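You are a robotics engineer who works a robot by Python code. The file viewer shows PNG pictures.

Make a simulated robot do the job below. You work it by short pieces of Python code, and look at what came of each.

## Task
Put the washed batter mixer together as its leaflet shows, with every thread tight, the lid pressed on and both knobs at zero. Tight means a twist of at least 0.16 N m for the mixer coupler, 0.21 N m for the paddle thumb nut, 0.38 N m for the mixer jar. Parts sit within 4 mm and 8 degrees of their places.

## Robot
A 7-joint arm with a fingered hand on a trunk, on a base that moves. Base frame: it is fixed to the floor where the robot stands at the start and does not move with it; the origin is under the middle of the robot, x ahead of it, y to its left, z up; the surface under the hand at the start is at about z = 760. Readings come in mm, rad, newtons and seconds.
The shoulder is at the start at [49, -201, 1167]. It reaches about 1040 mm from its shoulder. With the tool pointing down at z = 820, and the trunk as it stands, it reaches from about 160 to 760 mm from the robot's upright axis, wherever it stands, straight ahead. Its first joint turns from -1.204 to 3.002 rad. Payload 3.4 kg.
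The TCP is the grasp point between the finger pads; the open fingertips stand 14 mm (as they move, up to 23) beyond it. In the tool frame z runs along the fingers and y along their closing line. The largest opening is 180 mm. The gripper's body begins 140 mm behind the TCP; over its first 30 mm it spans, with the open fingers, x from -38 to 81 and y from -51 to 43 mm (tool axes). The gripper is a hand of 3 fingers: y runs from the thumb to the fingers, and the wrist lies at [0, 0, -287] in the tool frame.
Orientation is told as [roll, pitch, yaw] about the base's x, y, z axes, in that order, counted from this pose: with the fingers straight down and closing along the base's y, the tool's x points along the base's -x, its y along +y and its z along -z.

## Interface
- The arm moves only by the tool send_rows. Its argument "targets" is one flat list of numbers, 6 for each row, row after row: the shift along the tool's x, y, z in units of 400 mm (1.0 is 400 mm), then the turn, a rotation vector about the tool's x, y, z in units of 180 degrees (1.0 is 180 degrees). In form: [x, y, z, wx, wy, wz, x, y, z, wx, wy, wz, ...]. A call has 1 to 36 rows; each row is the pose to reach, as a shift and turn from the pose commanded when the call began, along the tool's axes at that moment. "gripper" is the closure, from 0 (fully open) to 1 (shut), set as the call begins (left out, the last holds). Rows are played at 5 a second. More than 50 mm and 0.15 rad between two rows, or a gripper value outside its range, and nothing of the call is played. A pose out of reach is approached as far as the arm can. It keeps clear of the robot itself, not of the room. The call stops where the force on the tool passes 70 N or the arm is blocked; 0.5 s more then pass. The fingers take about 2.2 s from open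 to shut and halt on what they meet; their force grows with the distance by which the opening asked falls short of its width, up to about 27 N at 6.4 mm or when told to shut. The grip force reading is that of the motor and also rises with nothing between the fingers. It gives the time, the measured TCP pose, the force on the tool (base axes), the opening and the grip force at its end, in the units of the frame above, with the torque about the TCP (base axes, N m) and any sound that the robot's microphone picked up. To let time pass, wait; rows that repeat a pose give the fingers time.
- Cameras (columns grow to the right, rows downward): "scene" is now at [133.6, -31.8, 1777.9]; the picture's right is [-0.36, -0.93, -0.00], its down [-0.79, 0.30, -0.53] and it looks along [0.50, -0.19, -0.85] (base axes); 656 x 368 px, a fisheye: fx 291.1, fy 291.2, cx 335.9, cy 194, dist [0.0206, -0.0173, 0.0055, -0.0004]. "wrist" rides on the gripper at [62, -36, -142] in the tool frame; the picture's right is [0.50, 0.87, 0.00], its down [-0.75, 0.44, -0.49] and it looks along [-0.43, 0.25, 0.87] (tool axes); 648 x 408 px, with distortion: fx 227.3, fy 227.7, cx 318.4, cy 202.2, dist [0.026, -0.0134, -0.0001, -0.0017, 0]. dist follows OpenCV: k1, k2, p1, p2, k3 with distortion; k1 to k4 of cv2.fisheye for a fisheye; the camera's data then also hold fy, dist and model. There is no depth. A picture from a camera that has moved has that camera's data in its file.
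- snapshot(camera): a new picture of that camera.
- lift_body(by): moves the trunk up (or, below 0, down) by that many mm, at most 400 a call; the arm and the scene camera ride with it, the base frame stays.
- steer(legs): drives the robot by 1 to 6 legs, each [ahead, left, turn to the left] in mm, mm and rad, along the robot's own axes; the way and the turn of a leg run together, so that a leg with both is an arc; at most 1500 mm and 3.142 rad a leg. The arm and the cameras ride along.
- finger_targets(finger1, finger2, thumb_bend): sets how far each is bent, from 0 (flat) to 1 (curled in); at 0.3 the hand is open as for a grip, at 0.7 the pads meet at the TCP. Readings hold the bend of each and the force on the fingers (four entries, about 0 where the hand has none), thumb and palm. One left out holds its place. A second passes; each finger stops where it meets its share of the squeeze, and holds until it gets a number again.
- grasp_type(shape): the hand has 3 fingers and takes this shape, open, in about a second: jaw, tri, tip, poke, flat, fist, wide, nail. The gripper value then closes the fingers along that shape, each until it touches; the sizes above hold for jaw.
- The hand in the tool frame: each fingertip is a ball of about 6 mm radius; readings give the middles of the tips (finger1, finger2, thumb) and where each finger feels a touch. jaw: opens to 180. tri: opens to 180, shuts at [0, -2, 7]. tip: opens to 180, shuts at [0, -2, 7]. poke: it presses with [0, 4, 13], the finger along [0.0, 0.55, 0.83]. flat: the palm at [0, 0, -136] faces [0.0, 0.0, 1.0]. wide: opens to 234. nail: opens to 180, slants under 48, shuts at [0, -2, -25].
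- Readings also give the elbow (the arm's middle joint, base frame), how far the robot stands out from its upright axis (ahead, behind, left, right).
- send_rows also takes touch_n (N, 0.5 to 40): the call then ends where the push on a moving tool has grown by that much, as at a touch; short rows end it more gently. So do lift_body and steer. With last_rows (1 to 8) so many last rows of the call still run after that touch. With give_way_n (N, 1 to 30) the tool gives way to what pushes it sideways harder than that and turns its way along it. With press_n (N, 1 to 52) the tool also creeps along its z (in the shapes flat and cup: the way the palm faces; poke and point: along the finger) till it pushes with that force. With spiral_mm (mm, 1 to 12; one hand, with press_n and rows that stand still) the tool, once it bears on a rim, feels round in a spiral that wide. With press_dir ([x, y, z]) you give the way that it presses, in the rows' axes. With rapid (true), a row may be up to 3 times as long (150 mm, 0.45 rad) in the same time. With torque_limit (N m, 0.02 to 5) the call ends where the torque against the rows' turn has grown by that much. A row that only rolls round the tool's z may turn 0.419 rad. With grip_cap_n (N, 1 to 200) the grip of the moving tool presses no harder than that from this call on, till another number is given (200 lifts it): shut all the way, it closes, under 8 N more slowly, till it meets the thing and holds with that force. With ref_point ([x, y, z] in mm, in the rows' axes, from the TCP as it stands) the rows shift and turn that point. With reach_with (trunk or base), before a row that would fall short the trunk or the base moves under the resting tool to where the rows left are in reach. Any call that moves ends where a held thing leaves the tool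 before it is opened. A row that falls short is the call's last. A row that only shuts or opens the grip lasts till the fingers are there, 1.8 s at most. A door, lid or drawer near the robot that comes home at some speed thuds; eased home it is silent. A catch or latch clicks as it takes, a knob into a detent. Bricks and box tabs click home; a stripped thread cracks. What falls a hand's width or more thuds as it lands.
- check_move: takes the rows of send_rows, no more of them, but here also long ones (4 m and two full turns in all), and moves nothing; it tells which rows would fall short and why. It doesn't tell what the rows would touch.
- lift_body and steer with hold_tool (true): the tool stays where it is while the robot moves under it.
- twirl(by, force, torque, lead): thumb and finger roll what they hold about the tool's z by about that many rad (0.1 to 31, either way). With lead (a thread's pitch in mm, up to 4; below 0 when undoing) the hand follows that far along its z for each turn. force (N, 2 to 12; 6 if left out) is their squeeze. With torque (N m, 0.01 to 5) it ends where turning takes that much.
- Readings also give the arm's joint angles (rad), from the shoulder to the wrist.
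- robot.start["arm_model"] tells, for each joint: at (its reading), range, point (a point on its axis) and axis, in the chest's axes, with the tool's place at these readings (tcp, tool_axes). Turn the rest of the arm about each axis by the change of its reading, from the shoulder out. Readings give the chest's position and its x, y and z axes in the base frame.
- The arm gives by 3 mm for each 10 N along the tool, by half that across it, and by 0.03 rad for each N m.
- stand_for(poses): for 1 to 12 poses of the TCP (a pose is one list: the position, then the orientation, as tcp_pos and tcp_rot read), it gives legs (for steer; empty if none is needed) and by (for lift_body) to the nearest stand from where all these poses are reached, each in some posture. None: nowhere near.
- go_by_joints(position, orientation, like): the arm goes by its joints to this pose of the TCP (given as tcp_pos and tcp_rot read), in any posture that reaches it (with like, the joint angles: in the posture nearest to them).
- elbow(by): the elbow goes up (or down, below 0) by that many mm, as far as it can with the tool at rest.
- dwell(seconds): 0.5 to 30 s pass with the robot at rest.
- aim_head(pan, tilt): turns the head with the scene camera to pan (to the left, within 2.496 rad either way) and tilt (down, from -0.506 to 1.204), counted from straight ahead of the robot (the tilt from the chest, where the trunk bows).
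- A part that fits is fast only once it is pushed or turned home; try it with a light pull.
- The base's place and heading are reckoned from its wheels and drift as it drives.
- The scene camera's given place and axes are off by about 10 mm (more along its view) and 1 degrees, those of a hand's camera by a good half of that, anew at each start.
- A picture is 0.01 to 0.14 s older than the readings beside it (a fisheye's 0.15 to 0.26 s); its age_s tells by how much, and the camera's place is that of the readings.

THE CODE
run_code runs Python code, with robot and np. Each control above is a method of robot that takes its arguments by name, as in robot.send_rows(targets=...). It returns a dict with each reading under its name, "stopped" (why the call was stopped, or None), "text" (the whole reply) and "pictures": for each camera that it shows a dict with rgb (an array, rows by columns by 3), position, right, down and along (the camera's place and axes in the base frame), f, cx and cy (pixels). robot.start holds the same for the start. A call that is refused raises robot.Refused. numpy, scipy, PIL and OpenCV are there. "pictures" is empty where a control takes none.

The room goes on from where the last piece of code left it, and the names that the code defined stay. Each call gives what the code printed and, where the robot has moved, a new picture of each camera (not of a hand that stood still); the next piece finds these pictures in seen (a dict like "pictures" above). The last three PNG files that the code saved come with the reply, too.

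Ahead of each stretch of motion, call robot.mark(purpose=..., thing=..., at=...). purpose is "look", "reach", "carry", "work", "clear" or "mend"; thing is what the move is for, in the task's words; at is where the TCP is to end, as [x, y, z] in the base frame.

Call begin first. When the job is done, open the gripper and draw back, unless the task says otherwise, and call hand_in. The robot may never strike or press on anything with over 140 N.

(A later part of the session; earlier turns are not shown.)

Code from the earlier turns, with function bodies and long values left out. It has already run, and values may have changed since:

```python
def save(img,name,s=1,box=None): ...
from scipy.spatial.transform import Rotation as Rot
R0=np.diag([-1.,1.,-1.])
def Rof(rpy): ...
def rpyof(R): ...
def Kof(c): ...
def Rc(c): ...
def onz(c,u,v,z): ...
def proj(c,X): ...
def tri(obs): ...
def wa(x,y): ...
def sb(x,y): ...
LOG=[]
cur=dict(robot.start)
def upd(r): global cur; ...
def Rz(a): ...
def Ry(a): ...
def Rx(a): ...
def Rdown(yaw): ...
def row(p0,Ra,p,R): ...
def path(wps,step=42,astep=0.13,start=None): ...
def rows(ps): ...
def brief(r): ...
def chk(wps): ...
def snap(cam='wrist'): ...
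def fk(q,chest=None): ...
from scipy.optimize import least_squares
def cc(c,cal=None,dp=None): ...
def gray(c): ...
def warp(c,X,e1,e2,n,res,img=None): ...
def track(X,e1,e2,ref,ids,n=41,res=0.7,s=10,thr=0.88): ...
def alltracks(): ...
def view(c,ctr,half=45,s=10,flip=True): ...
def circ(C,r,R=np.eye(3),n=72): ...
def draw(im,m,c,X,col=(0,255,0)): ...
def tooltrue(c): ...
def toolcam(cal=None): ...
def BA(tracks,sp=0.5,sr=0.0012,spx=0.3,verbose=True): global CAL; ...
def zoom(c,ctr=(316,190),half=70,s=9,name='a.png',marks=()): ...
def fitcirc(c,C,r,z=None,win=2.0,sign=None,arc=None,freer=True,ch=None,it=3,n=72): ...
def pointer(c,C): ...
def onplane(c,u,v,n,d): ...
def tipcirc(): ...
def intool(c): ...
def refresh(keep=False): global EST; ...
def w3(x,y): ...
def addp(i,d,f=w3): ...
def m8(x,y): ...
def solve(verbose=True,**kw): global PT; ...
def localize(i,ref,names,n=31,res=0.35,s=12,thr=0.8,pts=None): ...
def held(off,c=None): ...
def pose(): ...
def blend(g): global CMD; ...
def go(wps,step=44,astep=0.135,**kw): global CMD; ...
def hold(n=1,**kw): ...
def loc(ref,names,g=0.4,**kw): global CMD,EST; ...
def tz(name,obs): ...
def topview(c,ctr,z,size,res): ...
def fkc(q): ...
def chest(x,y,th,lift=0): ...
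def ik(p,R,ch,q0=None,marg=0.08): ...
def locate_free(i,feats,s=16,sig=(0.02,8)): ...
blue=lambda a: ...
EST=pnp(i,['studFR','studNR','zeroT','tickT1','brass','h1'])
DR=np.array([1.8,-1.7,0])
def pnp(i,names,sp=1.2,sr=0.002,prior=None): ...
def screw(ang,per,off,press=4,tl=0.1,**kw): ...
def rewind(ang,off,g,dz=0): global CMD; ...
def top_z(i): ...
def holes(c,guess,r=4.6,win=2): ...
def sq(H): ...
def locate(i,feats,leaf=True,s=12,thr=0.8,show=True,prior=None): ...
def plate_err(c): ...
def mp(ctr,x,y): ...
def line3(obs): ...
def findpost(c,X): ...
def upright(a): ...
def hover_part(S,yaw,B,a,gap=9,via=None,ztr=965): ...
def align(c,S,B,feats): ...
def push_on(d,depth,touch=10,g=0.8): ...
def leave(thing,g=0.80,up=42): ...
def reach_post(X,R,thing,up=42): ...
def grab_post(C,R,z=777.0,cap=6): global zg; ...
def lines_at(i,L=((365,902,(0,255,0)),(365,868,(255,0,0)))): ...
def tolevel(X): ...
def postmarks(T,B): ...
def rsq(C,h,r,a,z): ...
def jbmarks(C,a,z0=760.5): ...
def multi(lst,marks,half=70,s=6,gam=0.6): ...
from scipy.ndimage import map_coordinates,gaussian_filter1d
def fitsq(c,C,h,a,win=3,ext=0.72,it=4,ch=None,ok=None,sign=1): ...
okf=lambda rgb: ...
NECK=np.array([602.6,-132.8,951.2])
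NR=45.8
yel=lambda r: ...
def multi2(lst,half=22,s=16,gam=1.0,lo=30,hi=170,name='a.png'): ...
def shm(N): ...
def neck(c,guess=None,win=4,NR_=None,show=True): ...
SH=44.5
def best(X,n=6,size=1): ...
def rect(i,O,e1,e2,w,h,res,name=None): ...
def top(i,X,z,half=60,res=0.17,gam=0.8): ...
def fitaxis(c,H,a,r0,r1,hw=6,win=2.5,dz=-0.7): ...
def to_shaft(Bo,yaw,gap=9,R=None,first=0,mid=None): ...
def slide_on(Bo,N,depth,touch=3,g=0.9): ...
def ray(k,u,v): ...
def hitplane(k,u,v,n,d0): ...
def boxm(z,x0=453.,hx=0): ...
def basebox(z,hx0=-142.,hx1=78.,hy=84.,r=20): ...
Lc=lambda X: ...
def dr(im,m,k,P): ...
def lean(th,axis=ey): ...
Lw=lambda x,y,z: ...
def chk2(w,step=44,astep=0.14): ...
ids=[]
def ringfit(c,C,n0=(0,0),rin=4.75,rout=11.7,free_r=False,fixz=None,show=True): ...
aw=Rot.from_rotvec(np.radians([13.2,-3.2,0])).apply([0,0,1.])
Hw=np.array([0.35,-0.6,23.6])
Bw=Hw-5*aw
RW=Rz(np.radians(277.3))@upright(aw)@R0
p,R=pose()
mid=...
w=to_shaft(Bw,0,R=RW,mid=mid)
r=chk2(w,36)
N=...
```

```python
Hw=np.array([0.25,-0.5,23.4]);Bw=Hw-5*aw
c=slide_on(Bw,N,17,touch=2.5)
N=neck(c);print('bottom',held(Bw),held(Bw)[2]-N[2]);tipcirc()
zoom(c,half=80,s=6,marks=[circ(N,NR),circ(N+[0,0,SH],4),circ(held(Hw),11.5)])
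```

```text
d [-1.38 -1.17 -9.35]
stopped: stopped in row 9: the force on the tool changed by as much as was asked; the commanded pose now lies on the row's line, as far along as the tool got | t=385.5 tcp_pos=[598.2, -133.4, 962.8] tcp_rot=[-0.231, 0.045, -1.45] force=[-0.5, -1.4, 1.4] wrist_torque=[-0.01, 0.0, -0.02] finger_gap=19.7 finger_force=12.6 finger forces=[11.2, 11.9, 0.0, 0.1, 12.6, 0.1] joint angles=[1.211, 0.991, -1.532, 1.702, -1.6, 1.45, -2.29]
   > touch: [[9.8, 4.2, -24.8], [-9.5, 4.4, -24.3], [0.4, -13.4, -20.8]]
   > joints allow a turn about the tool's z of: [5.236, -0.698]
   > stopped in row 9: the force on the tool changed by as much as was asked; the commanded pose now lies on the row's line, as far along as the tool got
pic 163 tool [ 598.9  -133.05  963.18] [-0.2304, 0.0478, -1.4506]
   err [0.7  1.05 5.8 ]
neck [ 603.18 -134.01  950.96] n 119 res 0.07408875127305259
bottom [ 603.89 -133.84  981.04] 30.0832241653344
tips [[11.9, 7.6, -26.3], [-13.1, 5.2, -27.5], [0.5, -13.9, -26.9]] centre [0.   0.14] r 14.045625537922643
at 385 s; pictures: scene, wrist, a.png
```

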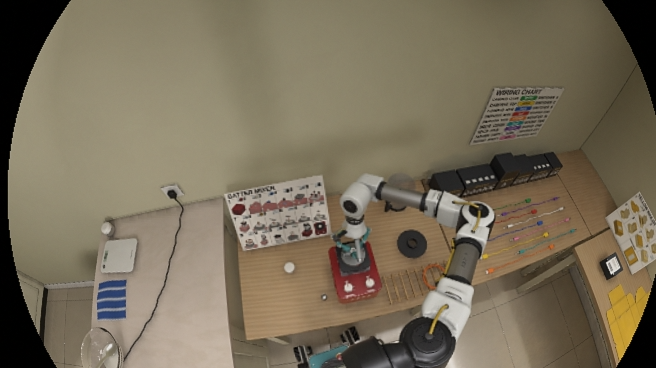

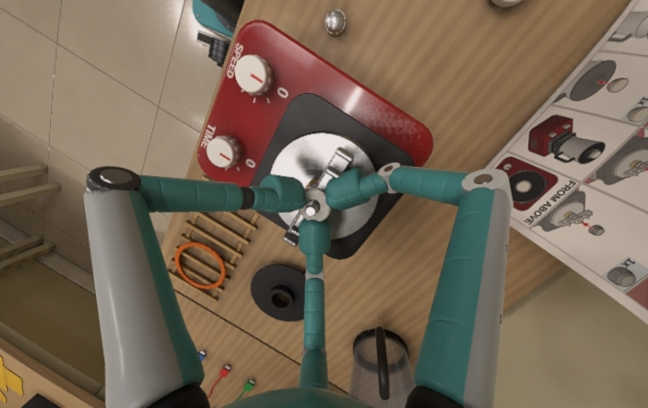

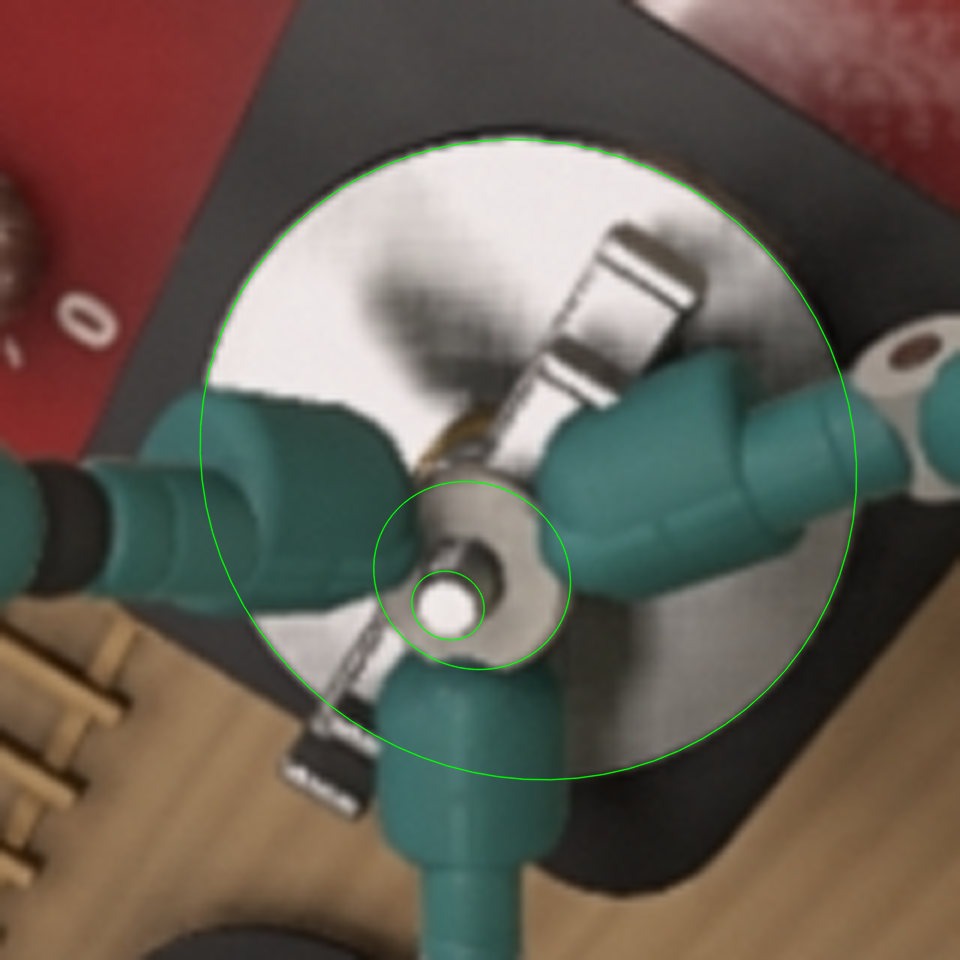

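```python
leave('washer',0.84,55)
p,R=pose();yN=np.radians(307.3)
c=go([(p+[0,0,30],R,15),(p+[0,10,68],Rdown(np.radians(290)),20)])
N=neck(c)
zoom(c,ctr=tuple(proj(cc(c),N+[0,0,25])[0]),half=50,s=10,marks=[circ(N,NR),circ(N+[0,0,33],11.5)],name='b.png')
Nn=np.array([487.,-6,760.5])+DR
def nm(X): return [circ(X,13),circ(X+[0,0,14],13),circ(X+[0,0,24],5)]
multi2([(LOG[i],Nn+[0,0,12],nm(Nn)) for i in (102,123,135,120)],half=32,s=11,lo=0,hi=200)
```

```text
stopped: None | t=386.5 tcp_pos=[598.6, -133.0, 962.5] tcp_rot=[-0.231, 0.045, -1.45] force=[0.3, 0.9, -0.3] wrist_torque=[0.02, 0.0, 0.0] finger_gap=28.4 finger_force=0.0 finger forces=[0.0, 0.3, 0.0, 0.1, 0.1, 0.1] joint angles=[1.211, 0.99, -1.532, 1.702, -1.6, 1.45, -2.29]
   > mean force: [-0.12, -0.52, 1.05]
   > joints allow a turn about the tool's z of: [5.236, -0.698]
pic 164 tool [ 599.3  -132.6   962.86] [-0.2311, 0.0482, -1.4503]
stopped: None | t=388.1 tcp_pos=[599.0, -123.7, 1030.9] tcp_rot=[0.003, 0.004, -1.217] force=[-0.4, -0.7, 0.0] wrist_torque=[0.01, -0.01, 0.0] finger_gap=28.0 finger_force=0.0 finger forces=[0.0, 0.0, 0.0, 0.0, 0.1, 0.1] joint angles=[1.321, 1.054, -1.485, 1.981, -1.738, 1.497, -2.29]
   > joints allow a turn about the tool's z of: [5.236, -0.698]
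pic 165 tool [ 598.86 -122.69 1032.31] [-0.0001, 0.0063, -1.2164]
   err [-0.04  0.36  1.12]
neck [ 603.67 -133.74  950.2 ] n 117 res 0.1437793297422437
at 388 s; pictures: scene, wrist, b.png, a.png
```

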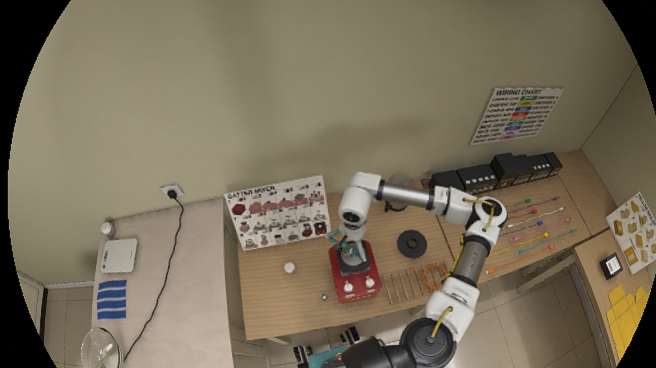

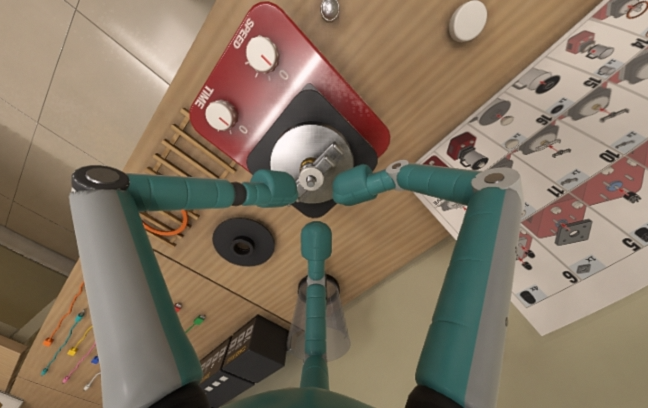

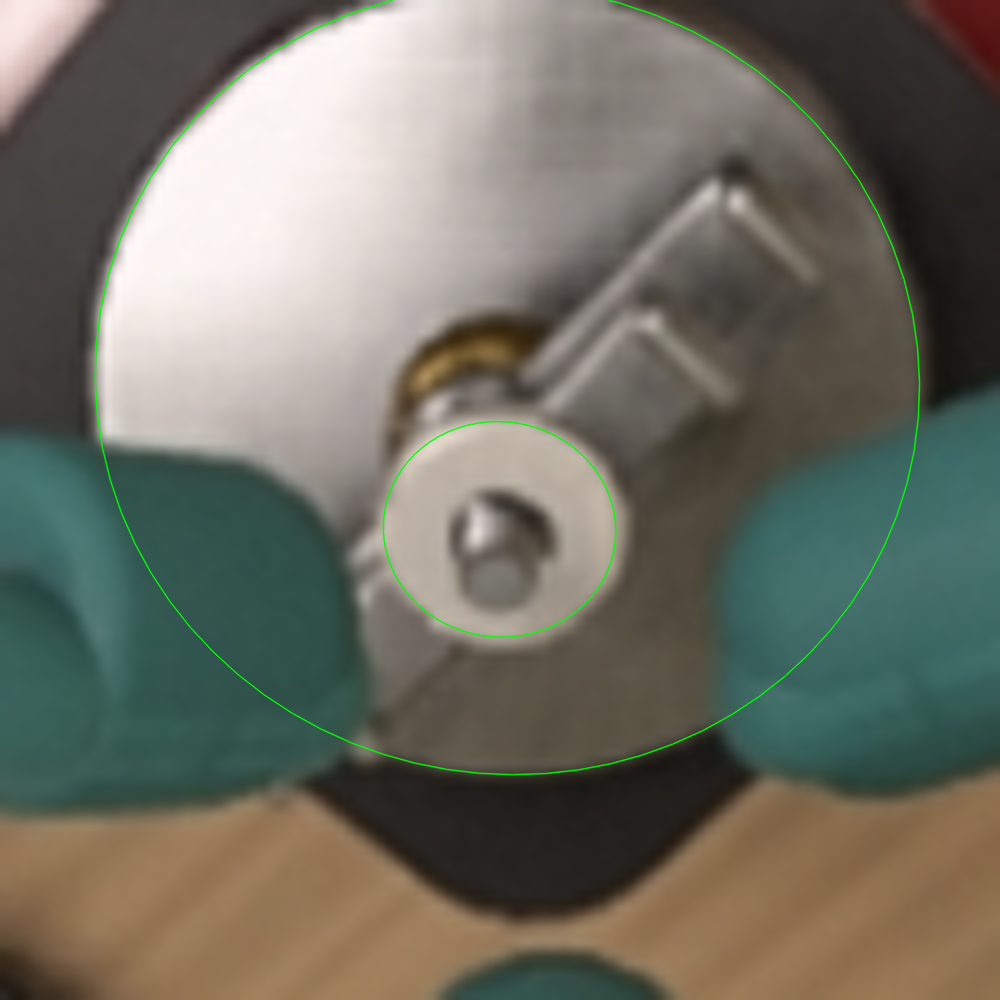

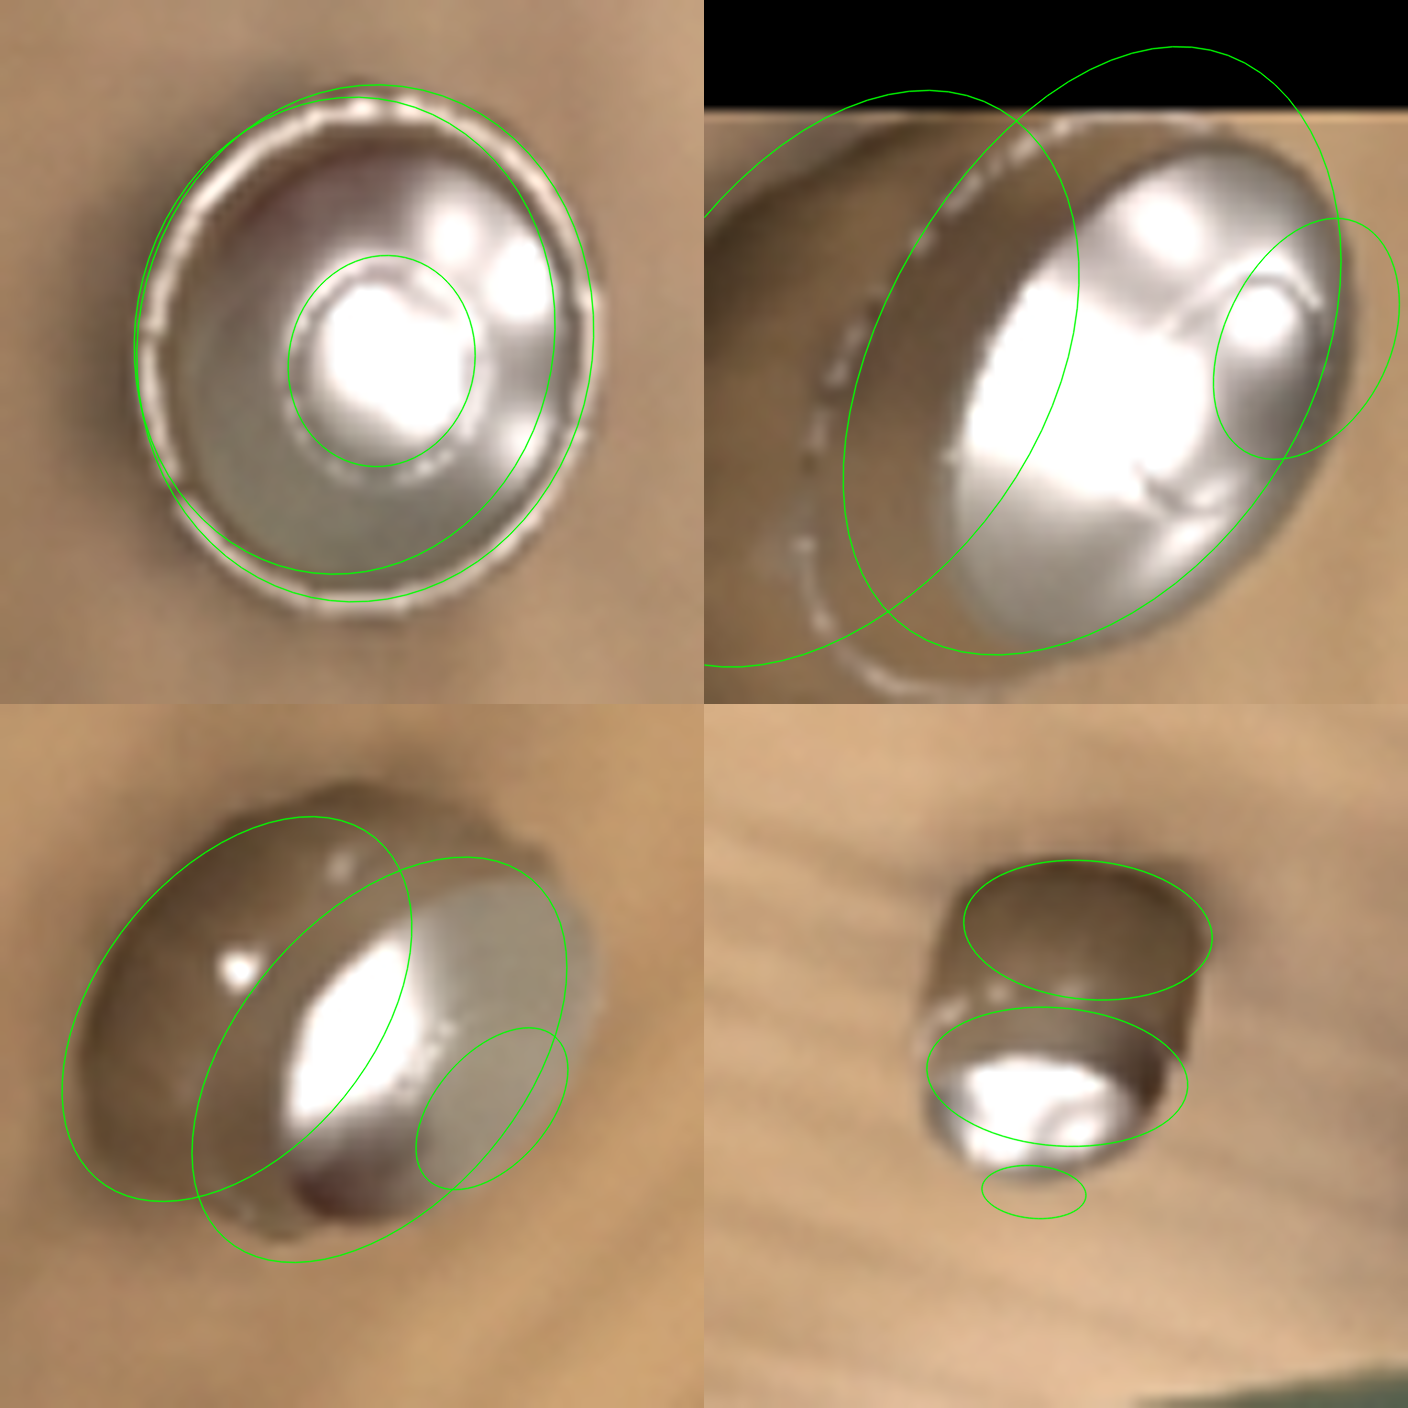

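```python
Nn=np.array([488.8,-7.7,760.5]);yN=np.radians(309)
robot.mark(purpose='reach',thing='paddle thumb nut',at=[Nn[0],Nn[1],778])
r=upd(robot.grasp_type(shape='tip'))
w=[(np.array([545,-45,1020]),Rdown(np.radians(302)),24),(np.array([495,8,950]),Rdown(yN),24),(np.array([488,4,870]),Rdown(yN),27),(np.r_[Nn[0],Nn[1]+2,812],Rdown(yN),20)]
r=chk2(w)
if r['text'].startswith('every'):
    c=go(w,gripper=0.78,grip_cap_n=30);tipcirc();print(cur['elbow'])
    zoom(c,half=50,s=10,marks=[circ(Nn,13.4),circ(Nn+[0,0,13],13.4),circ(Nn+[0,0,19],5)])
```

```text
every row is in reach
stopped: None | t=392.5 tcp_pos=[487.7, -4.5, 812.0] tcp_rot=[-0.005, 0.002, -0.896] force=[-0.4, -0.2, -0.5] wrist_torque=[0.0, 0.01, 0.0] finger_gap=38.6 finger_force=0.0 finger forces=[0.1, 0.0, 0.0, 0.1, 0.0, 0.0] joint angles=[1.019, 0.634, -1.716, 1.817, -2.143, 1.257, -2.225]
   > joints allow a turn about the tool's z of: [5.934, -0.873]
pic 166 tool [487.75  -3.88 812.74] [-0.0045, 0.0016, -0.896]
   err [-1.05  1.82  0.74]
tips [[23.7, 13.0, 7.2], [-22.2, 13.4, 6.9], [0.2, -26.2, 7.6]] centre [0.64 0.18] r 26.385905935387406
[530.5, -332.9, 1227.2]
at 393 s; pictures: scene, wrist, a.png
```

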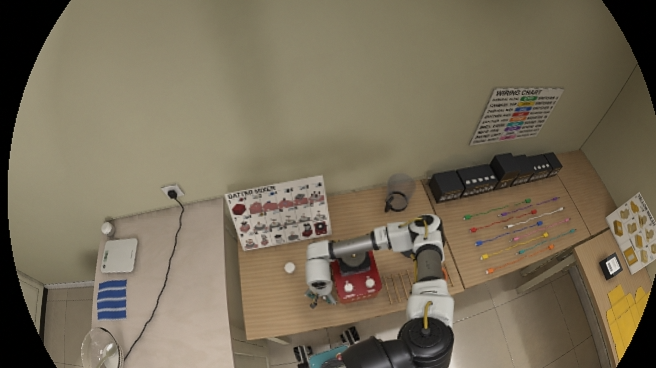

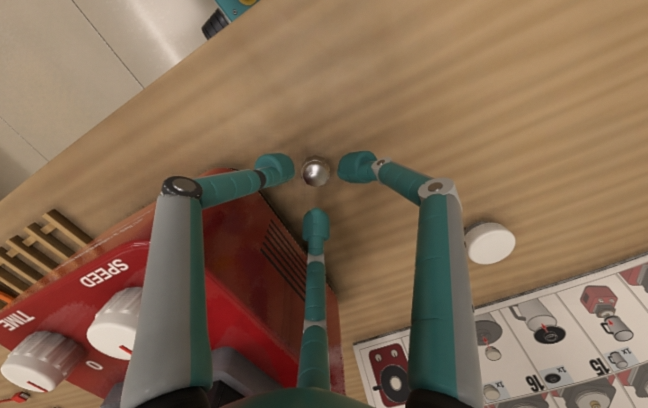

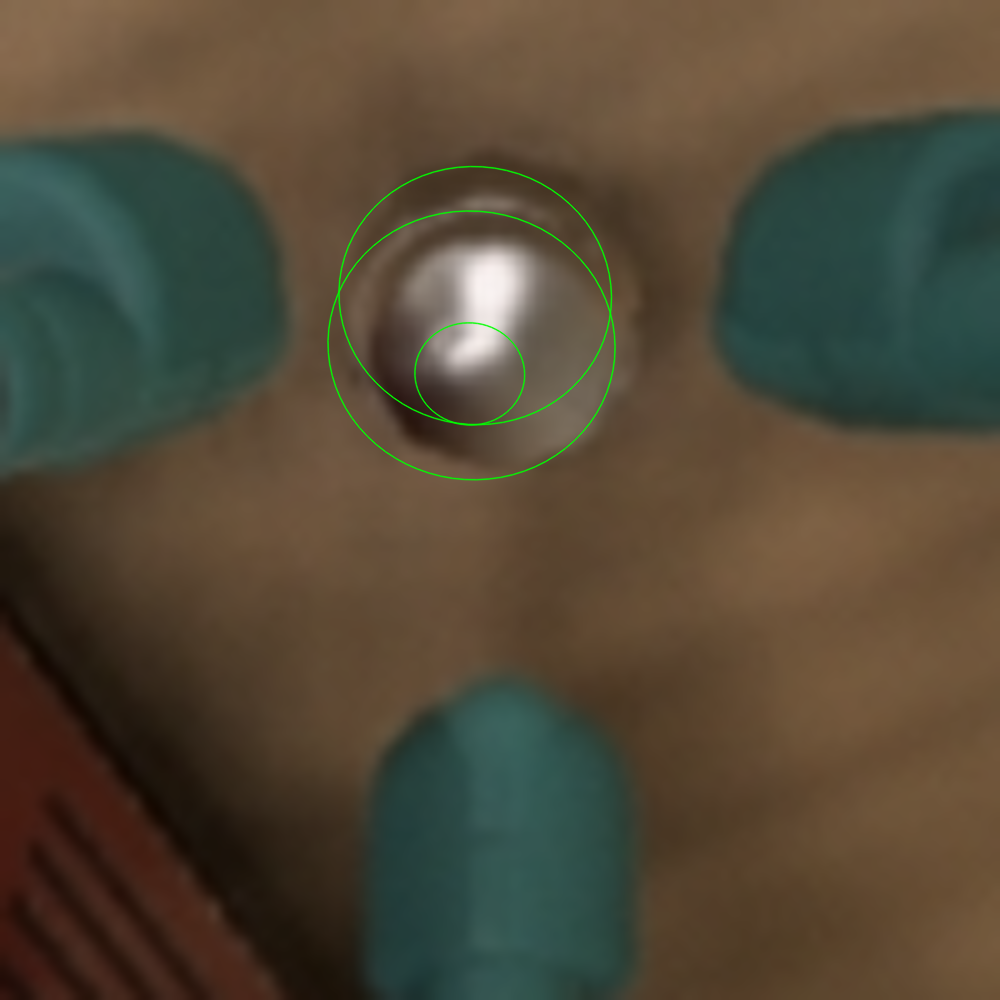

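```python
_,m_,inv=view(cc(c),(316,190),50,10);u=np.ravel(inv(np.array([492.,333.])));Nt=onz(cc(c),u[0],u[1],773.5);print(Nt)
p,R=pose();d=Nt-EST[0]
c=go([(p+[d[0],d[1],-20],R,10),(p+[d[0],d[1],777.6-EST[0][2]],R,5)],touch_n=3);tipcirc()
zoom(c,half=50,s=10,marks=[circ(Nt-[0,0,13],13.4),circ(Nt,13.4)])
```

```text
[488.03  -5.29 773.5 ]
stopped: None | t=394.6 tcp_pos=[488.8, -7.7, 776.6] tcp_rot=[-0.004, 0.002, -0.896] force=[-0.3, 0.1, -0.1] wrist_torque=[-0.03, 0.02, 0.01] finger_gap=38.6 finger_force=0.0 finger forces=[0.0, 0.1, 0.0, 0.0, 0.0, 0.0] joint angles=[0.976, 0.613, -1.735, 1.738, -2.176, 1.196, -2.251]
   > joints allow a turn about the tool's z of: [5.934, -1.047]
pic 167 tool [488.94  -6.97 777.2 ] [-0.0034, -0.0003, -0.8958]
   err [ 0.23 -0.5   0.08]
tips [[23.7, 13.0, 7.2], [-22.2, 13.4, 6.9], [0.2, -26.2, 7.6]] centre [0.64 0.18] r 26.385905935387406
at 395 s; pictures: scene, wrist, a.png
```

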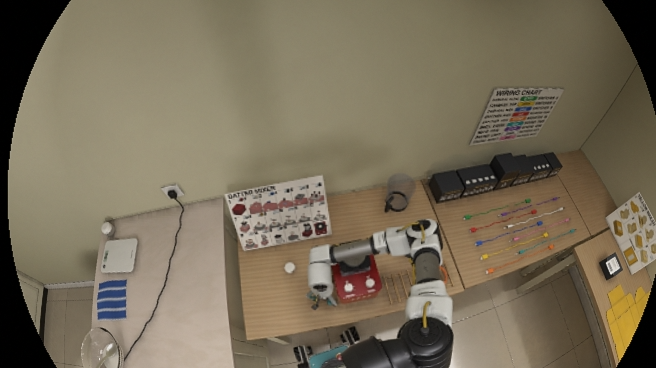

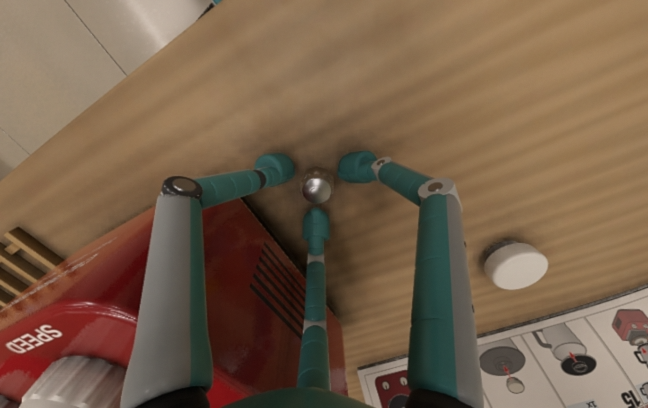

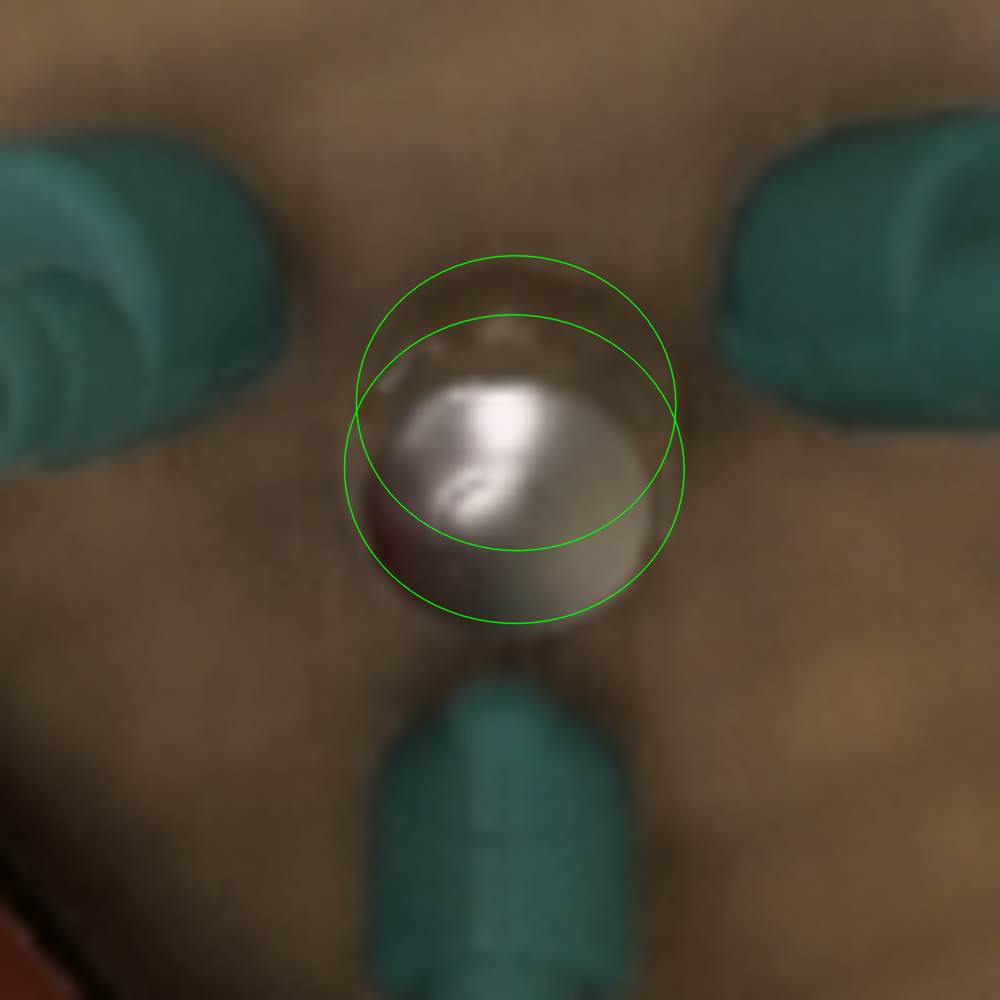

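```python
i0=len(LOG)-1;Nl0=tolevel(Nt);print(Nl0)
c=hold(3,gripper=1,grip_cap_n=8);tipcirc();ct=intool(c)
X=np.array([0.3,1.4,-3.5])
multi2([(intool(LOG[i0]),X,[circ(X,13.4),circ(X-[0,0,13],13.4)]),(ct,X,[circ(X,13.4),circ(X-[0,0,13],13.4)])],half=30,s=12,lo=10,hi=150)
```

```text
[-1.89  0.35 -3.7 ]
stopped: None | t=395.9 tcp_pos=[488.9, -7.9, 776.4] tcp_rot=[-0.004, 0.002, -0.896] force=[0.2, 0.5, -0.4] wrist_torque=[-0.05, -0.01, 0.01] finger_gap=22.0 finger_force=8.2 finger forces=[7.9, 7.0, 0.0, 0.1, 8.3, 0.1] joint angles=[0.974, 0.613, -1.735, 1.738, -2.176, 1.196, -2.251]
   > mean force: [-0.15, -0.17, 0.36]
   > touch: [[13.0, 9.0, 7.5], [-12.5, 6.6, 7.5], [0.3, -11.6, 6.8]]
   > joints allow a turn about the tool's z of: [5.934, -1.047]
pic 168 tool [488.99  -7.15 777.02] [-0.0031, -0.0004, -0.8956]
tips [[16.3, 11.0, 7.3], [-14.6, 8.8, 6.7], [0.2, -15.8, 7.2]] centre [1.43 1.69] r 17.53804421065545
at 396 s; pictures: scene, wrist, a.png
```

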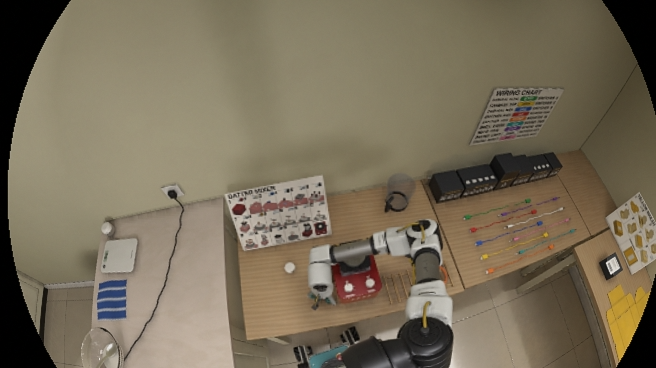

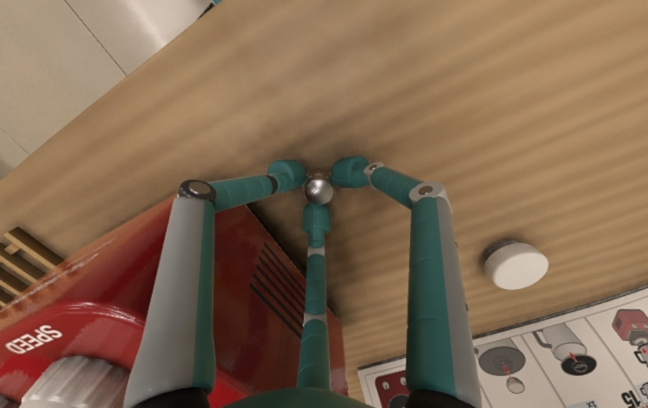

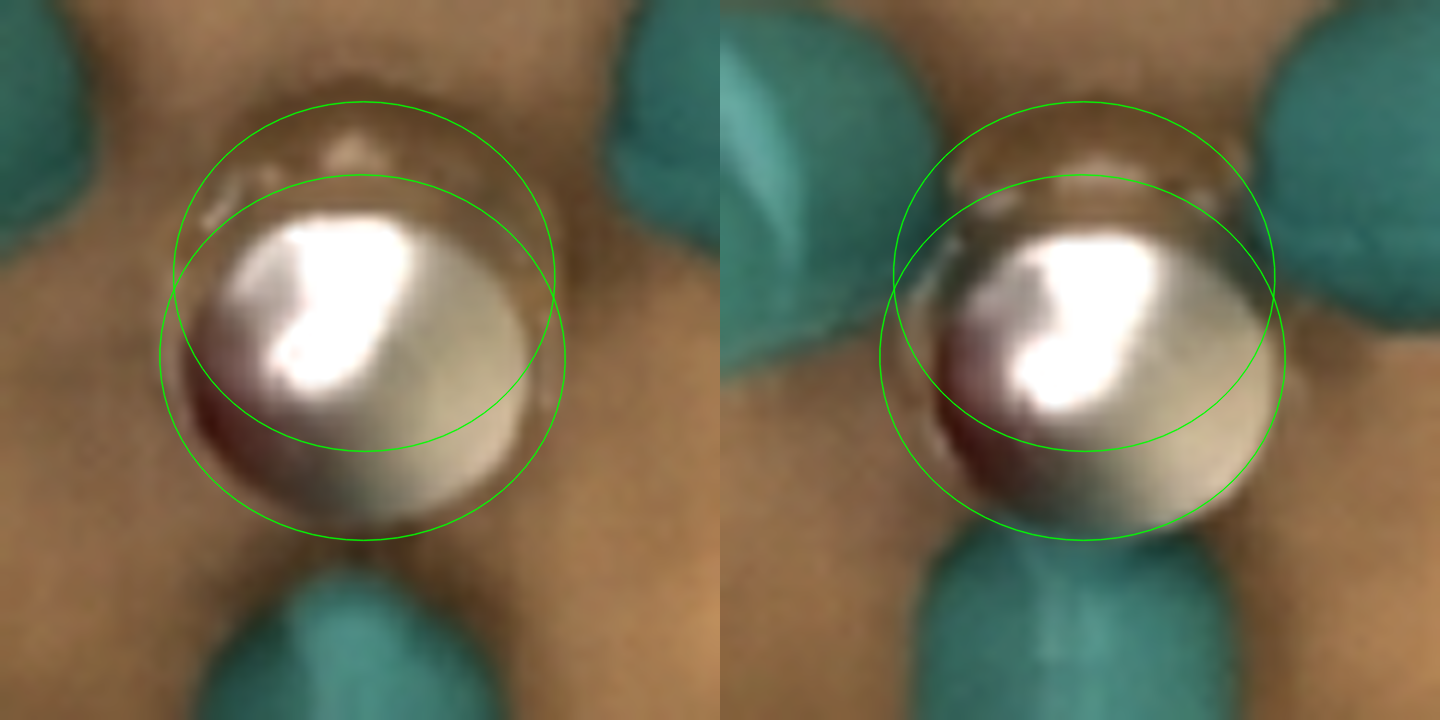

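```python
Bn=np.array([-0.9,1.9,-16.4]);Hn=Bn+[0,0,13]
robot.mark(purpose='carry',thing='paddle thumb nut',at=list(NECK+DR+[0,0,55]))
p,R=pose();yS=np.radians(303)
mid=[(p+[0,3,20],R,10),(np.array([490,2,900]),R,36),(np.array([520,-35,1005]),Rdown(yS))]
w=to_shaft(Bn,yS,mid=mid);r=chk2(w,40)
if r['text'].startswith('every'):
    c=go(w,step=40);N=neck(c);tipcirc();ct=intool(c)
    print('bottom',held(Bn),'shaft top',N+[0,0,SH])
    zoom(c,half=80,s=6,marks=[circ(N,NR),circ(N+[0,0,SH],4)],name='b.png')
    multi2([(intool(LOG[168]),Hn,[circ(Hn,13.4),circ(Bn,13.4)]),(ct,Hn,[circ(Hn,13.4),circ(Bn,13.4)])],half=30,s=12,lo=10,hi=220)
```

```text
every row is in reach
stopped: None | t=399.1 tcp_pos=[603.4, -137.6, 1021.0] tcp_rot=[0.001, 0.002, -0.988] force=[-0.5, 0.4, -0.7] wrist_torque=[0.0, -0.01, 0.0] finger_gap=22.1 finger_force=8.1 finger forces=[8.4, 7.0, 0.1, 0.0, 8.3, 0.1] joint angles=[1.309, 1.084, -1.501, 1.969, -1.752, 1.468, -2.557]
   > touch: [[13.3, 7.5, 7.3], [-12.0, 6.4, 7.3], [1.1, -11.9, 7.1]]
   > joints allow a turn about the tool's z of: [5.585, -0.349]
pic 169 tool [ 603.3  -137.9  1021.22] [0.0005, 0.0032, -0.9888]
   err [ 0.01 -1.61  0.12]
neck [ 603.07 -133.99  950.38] n 108 res 0.08061775814774388
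tips [[15.9, 9.3, 7.0], [-14.6, 8.8, 6.7], [0.2, -15.8, 7.2]] centre [0.78 1.3 ] r 17.1089426735578
bottom [ 604.38 -136.05 1004.83] shaft top [ 603.07 -133.99  994.88]
at 399 s; pictures: scene, wrist, b.png, a.png
```

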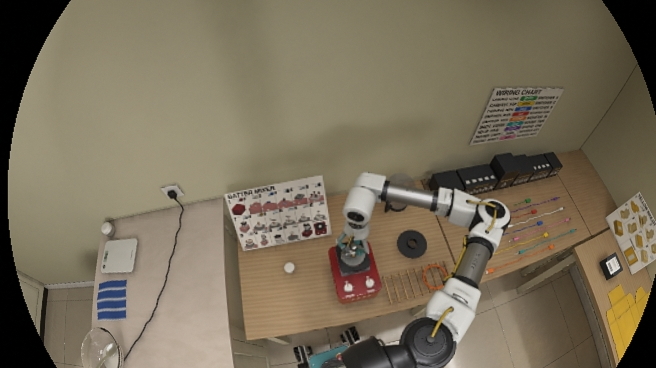

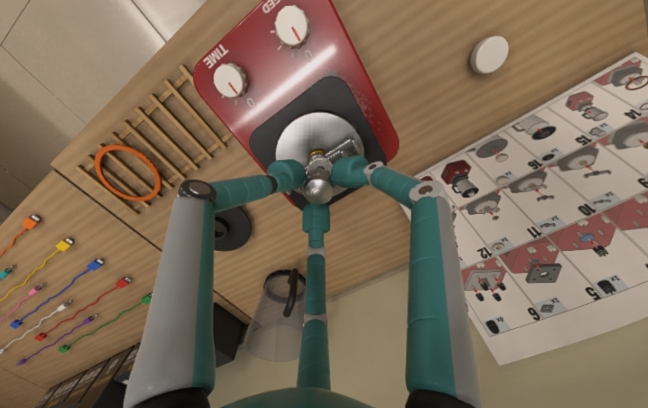

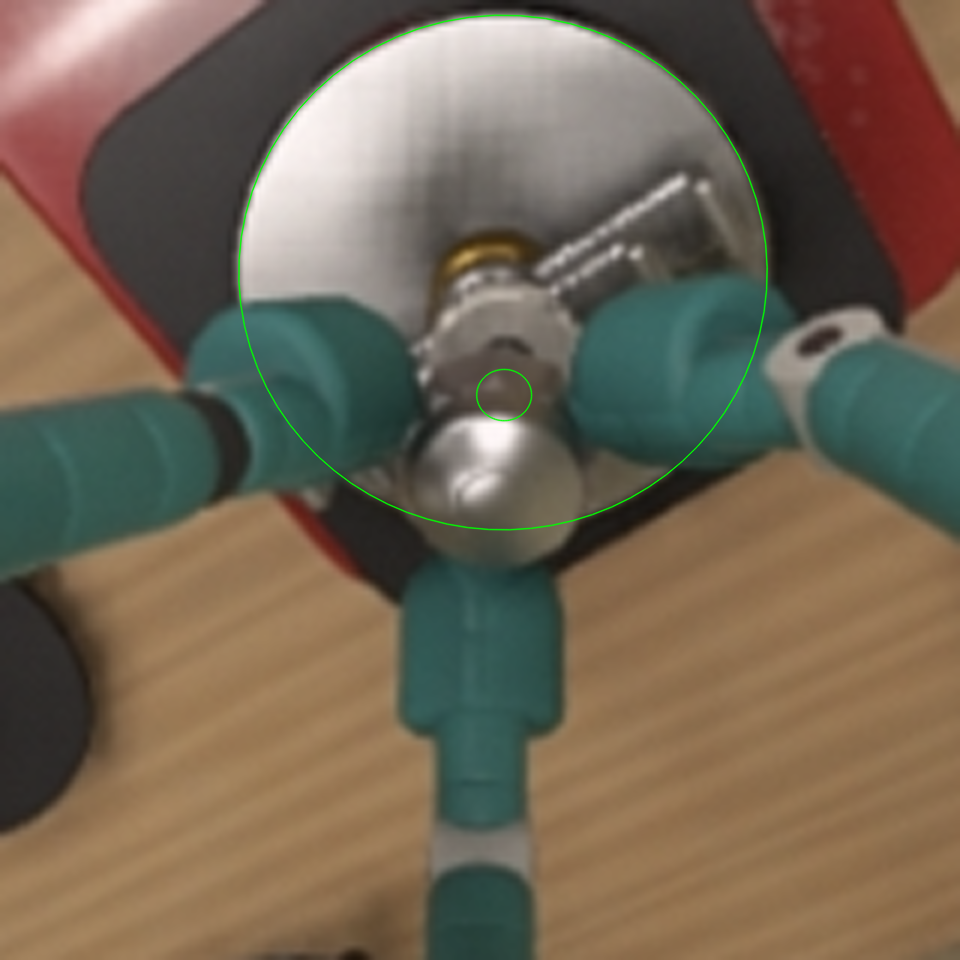

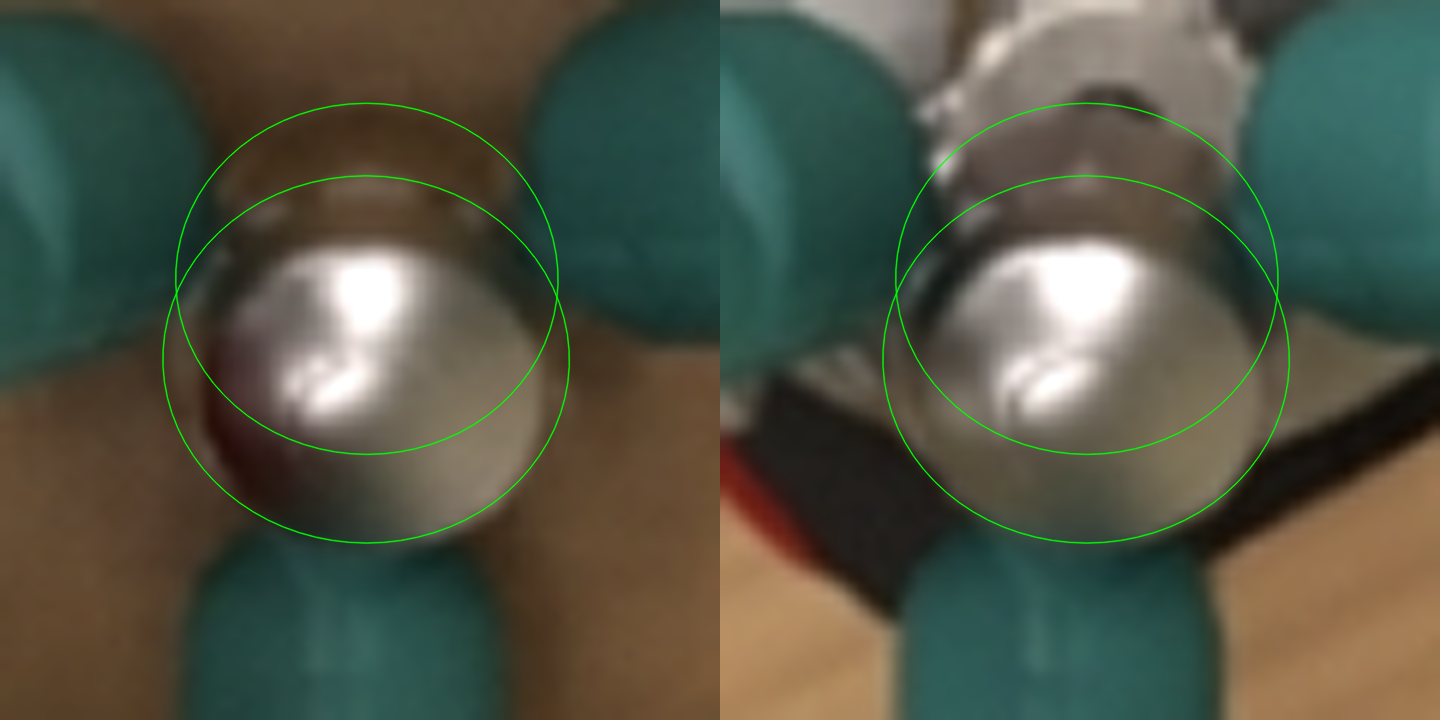

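```python
Bn=np.array([-0.7,1.9,-16.4]);Hn=Bn+[0,0,13]
d=N+[0,0,SH]-held(Bn);print(d);p,R=pose();dd=np.r_[d[:2]*0.9,0]
c=go([(p+dd+[0,0,d[2]+4],R,3),(p+dd+[0,0,d[2]-14],R,2.5)],touch_n=4)
N=neck(c);tipcirc();ct=intool(c)
print('bottom',held(Bn),held(Bn)-N)
zoom(c,half=80,s=6,marks=[circ(N,NR),circ(held(Hn),13.1)],name='b.png')
```

```text
[-1.42  2.22 -9.95]
stopped: stopped in row 9: the force on the tool changed by as much as was asked; the commanded pose now lies on the row's line, as far along as the tool got | t=401.4 tcp_pos=[602.3, -135.8, 1006.9] tcp_rot=[0.002, 0.002, -0.989] force=[1.1, 0.9, -0.8] wrist_torque=[0.02, 0.03, -0.03] finger_gap=22.7 finger_force=8.1 finger forces=[9.0, 7.3, 0.1, 0.1, 8.5, 0.0] joint angles=[1.285, 1.073, -1.508, 1.962, -1.775, 1.449, -2.548]
   > touch: [[14.9, 8.5, 6.7], [-11.8, 7.9, 6.1], [1.1, -11.5, 7.0]]
   > joints allow a turn about the tool's z of: [5.585, -0.349]
   > stopped in row 9: the force on the tool changed by as much as was asked; the commanded pose now lies on the row's line, as far along as the tool got
pic 170 tool [ 602.77 -134.89 1008.49] [0.0015, 0.0011, -0.9891]
   err [ 0.75 -0.04 11.29]
neck [ 603.76 -132.93  951.48] n 113 res 0.07621836039734062
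tips [[17.0, 9.8, 6.4], [-15.0, 9.4, 5.7], [0.2, -15.8, 7.2]] centre [1.1  1.92] r 17.74716692913571
bottom [ 603.98 -133.23  992.09] [ 0.22 -0.3  40.61]
at 401 s; pictures: scene, wrist, b.png
```

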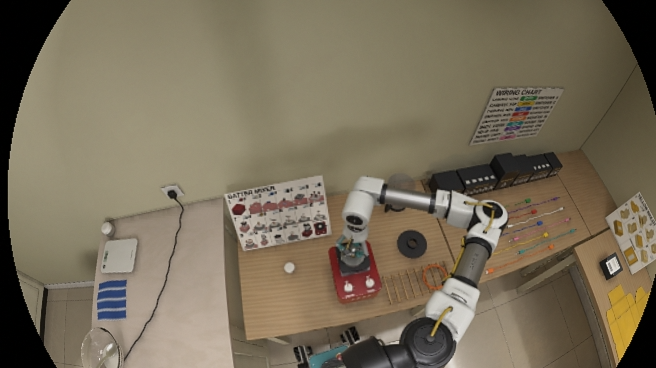

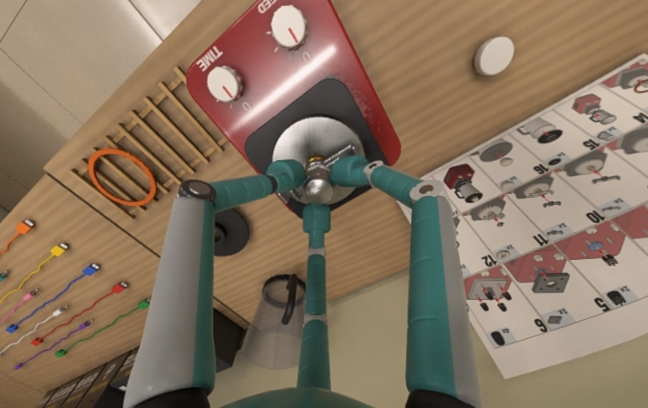

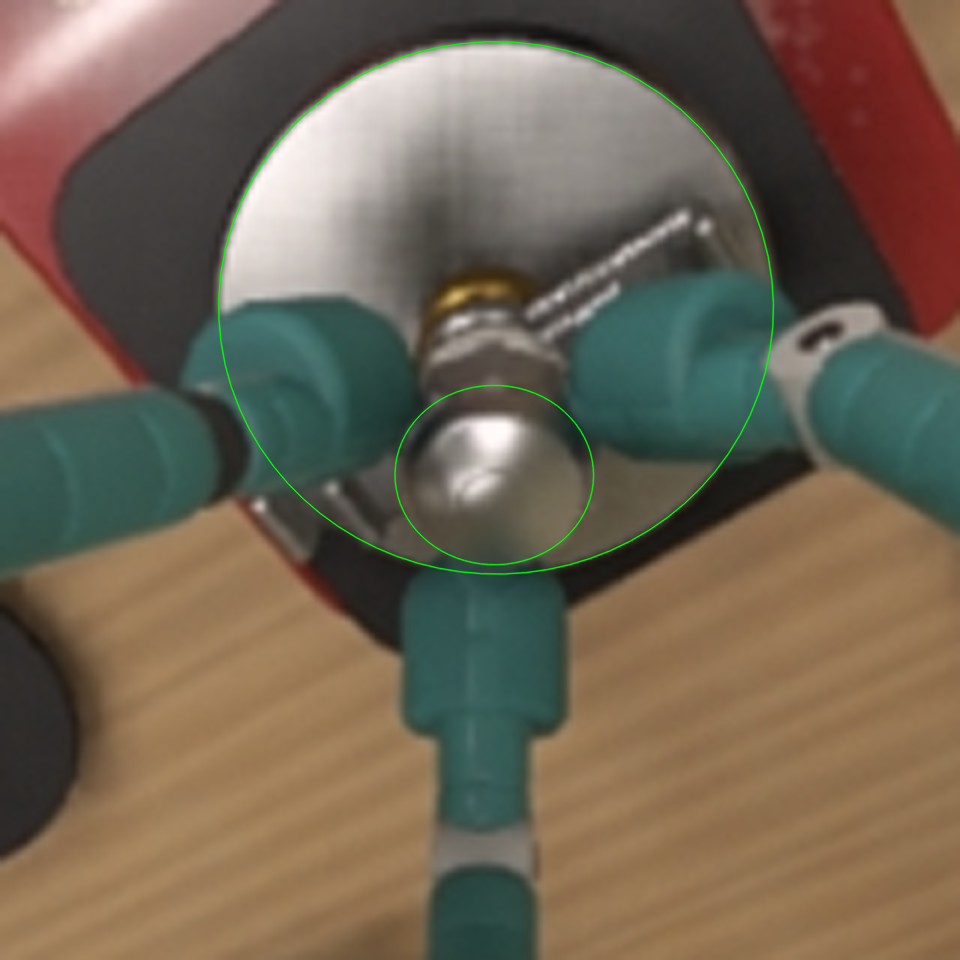

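```python
robot.mark(purpose='work',thing='paddle thumb nut',at=list(EST[0]-[0,0,6]))
offN=tolevel(N+[0,0,45])[:2];print(offN)
def nutstate():
    N=neck(LOG[-1]);print('TCP over neck',EST[0][2]-N[2],'axis in hand',tolevel(N+[0,0,45])[:2]);return N
c=screw(5.4,0.39,[-0.8,1.9],press=4,tl=0.13,grip_cap_n=14)
N=nutstate();tipcirc()
zoom(c,half=80,s=6,marks=[circ(N,NR),circ(held(Hn),13.1)],name='b.png')
```

```text
[-1.08  1.89]
stopped: None | t=405.1 tcp_pos=[603.2, -135.5, 1006.2] tcp_rot=[0.003, -0.002, -0.115] force=[0.0, 1.8, 3.5] wrist_torque=[-0.01, 0.01, 0.04] finger_gap=23.2 finger_force=13.9 finger forces=[14.6, 12.7, 0.1, 0.0, 13.8, 0.1] joint angles=[0.934, 1.035, -1.072, 1.963, -1.89, 1.623, 2.805]
   > touch: [[12.5, 8.6, 7.0], [-12.8, 7.2, 5.9], [1.6, -11.7, 7.1]]
   > joints allow a turn about the tool's z of: [0.175, -5.76]
pic 171 tool [ 603.98 -136.11 1005.15] [0.0033, -0.002, -0.1165]
turned 5.353 dz -2.019416744025193
neck [ 603.21 -133.52  949.75] n 115 res 0.07739600574647587
TCP over neck 55.39358978695111 axis in hand [-1.09  2.45]
tips [[16.0, 11.1, 7.2], [-15.0, 9.4, 5.7], [0.0, -15.1, 8.0]] centre [0.94 2.31] r 17.439487045880245
at 405 s; pictures: scene, wrist, b.png
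```

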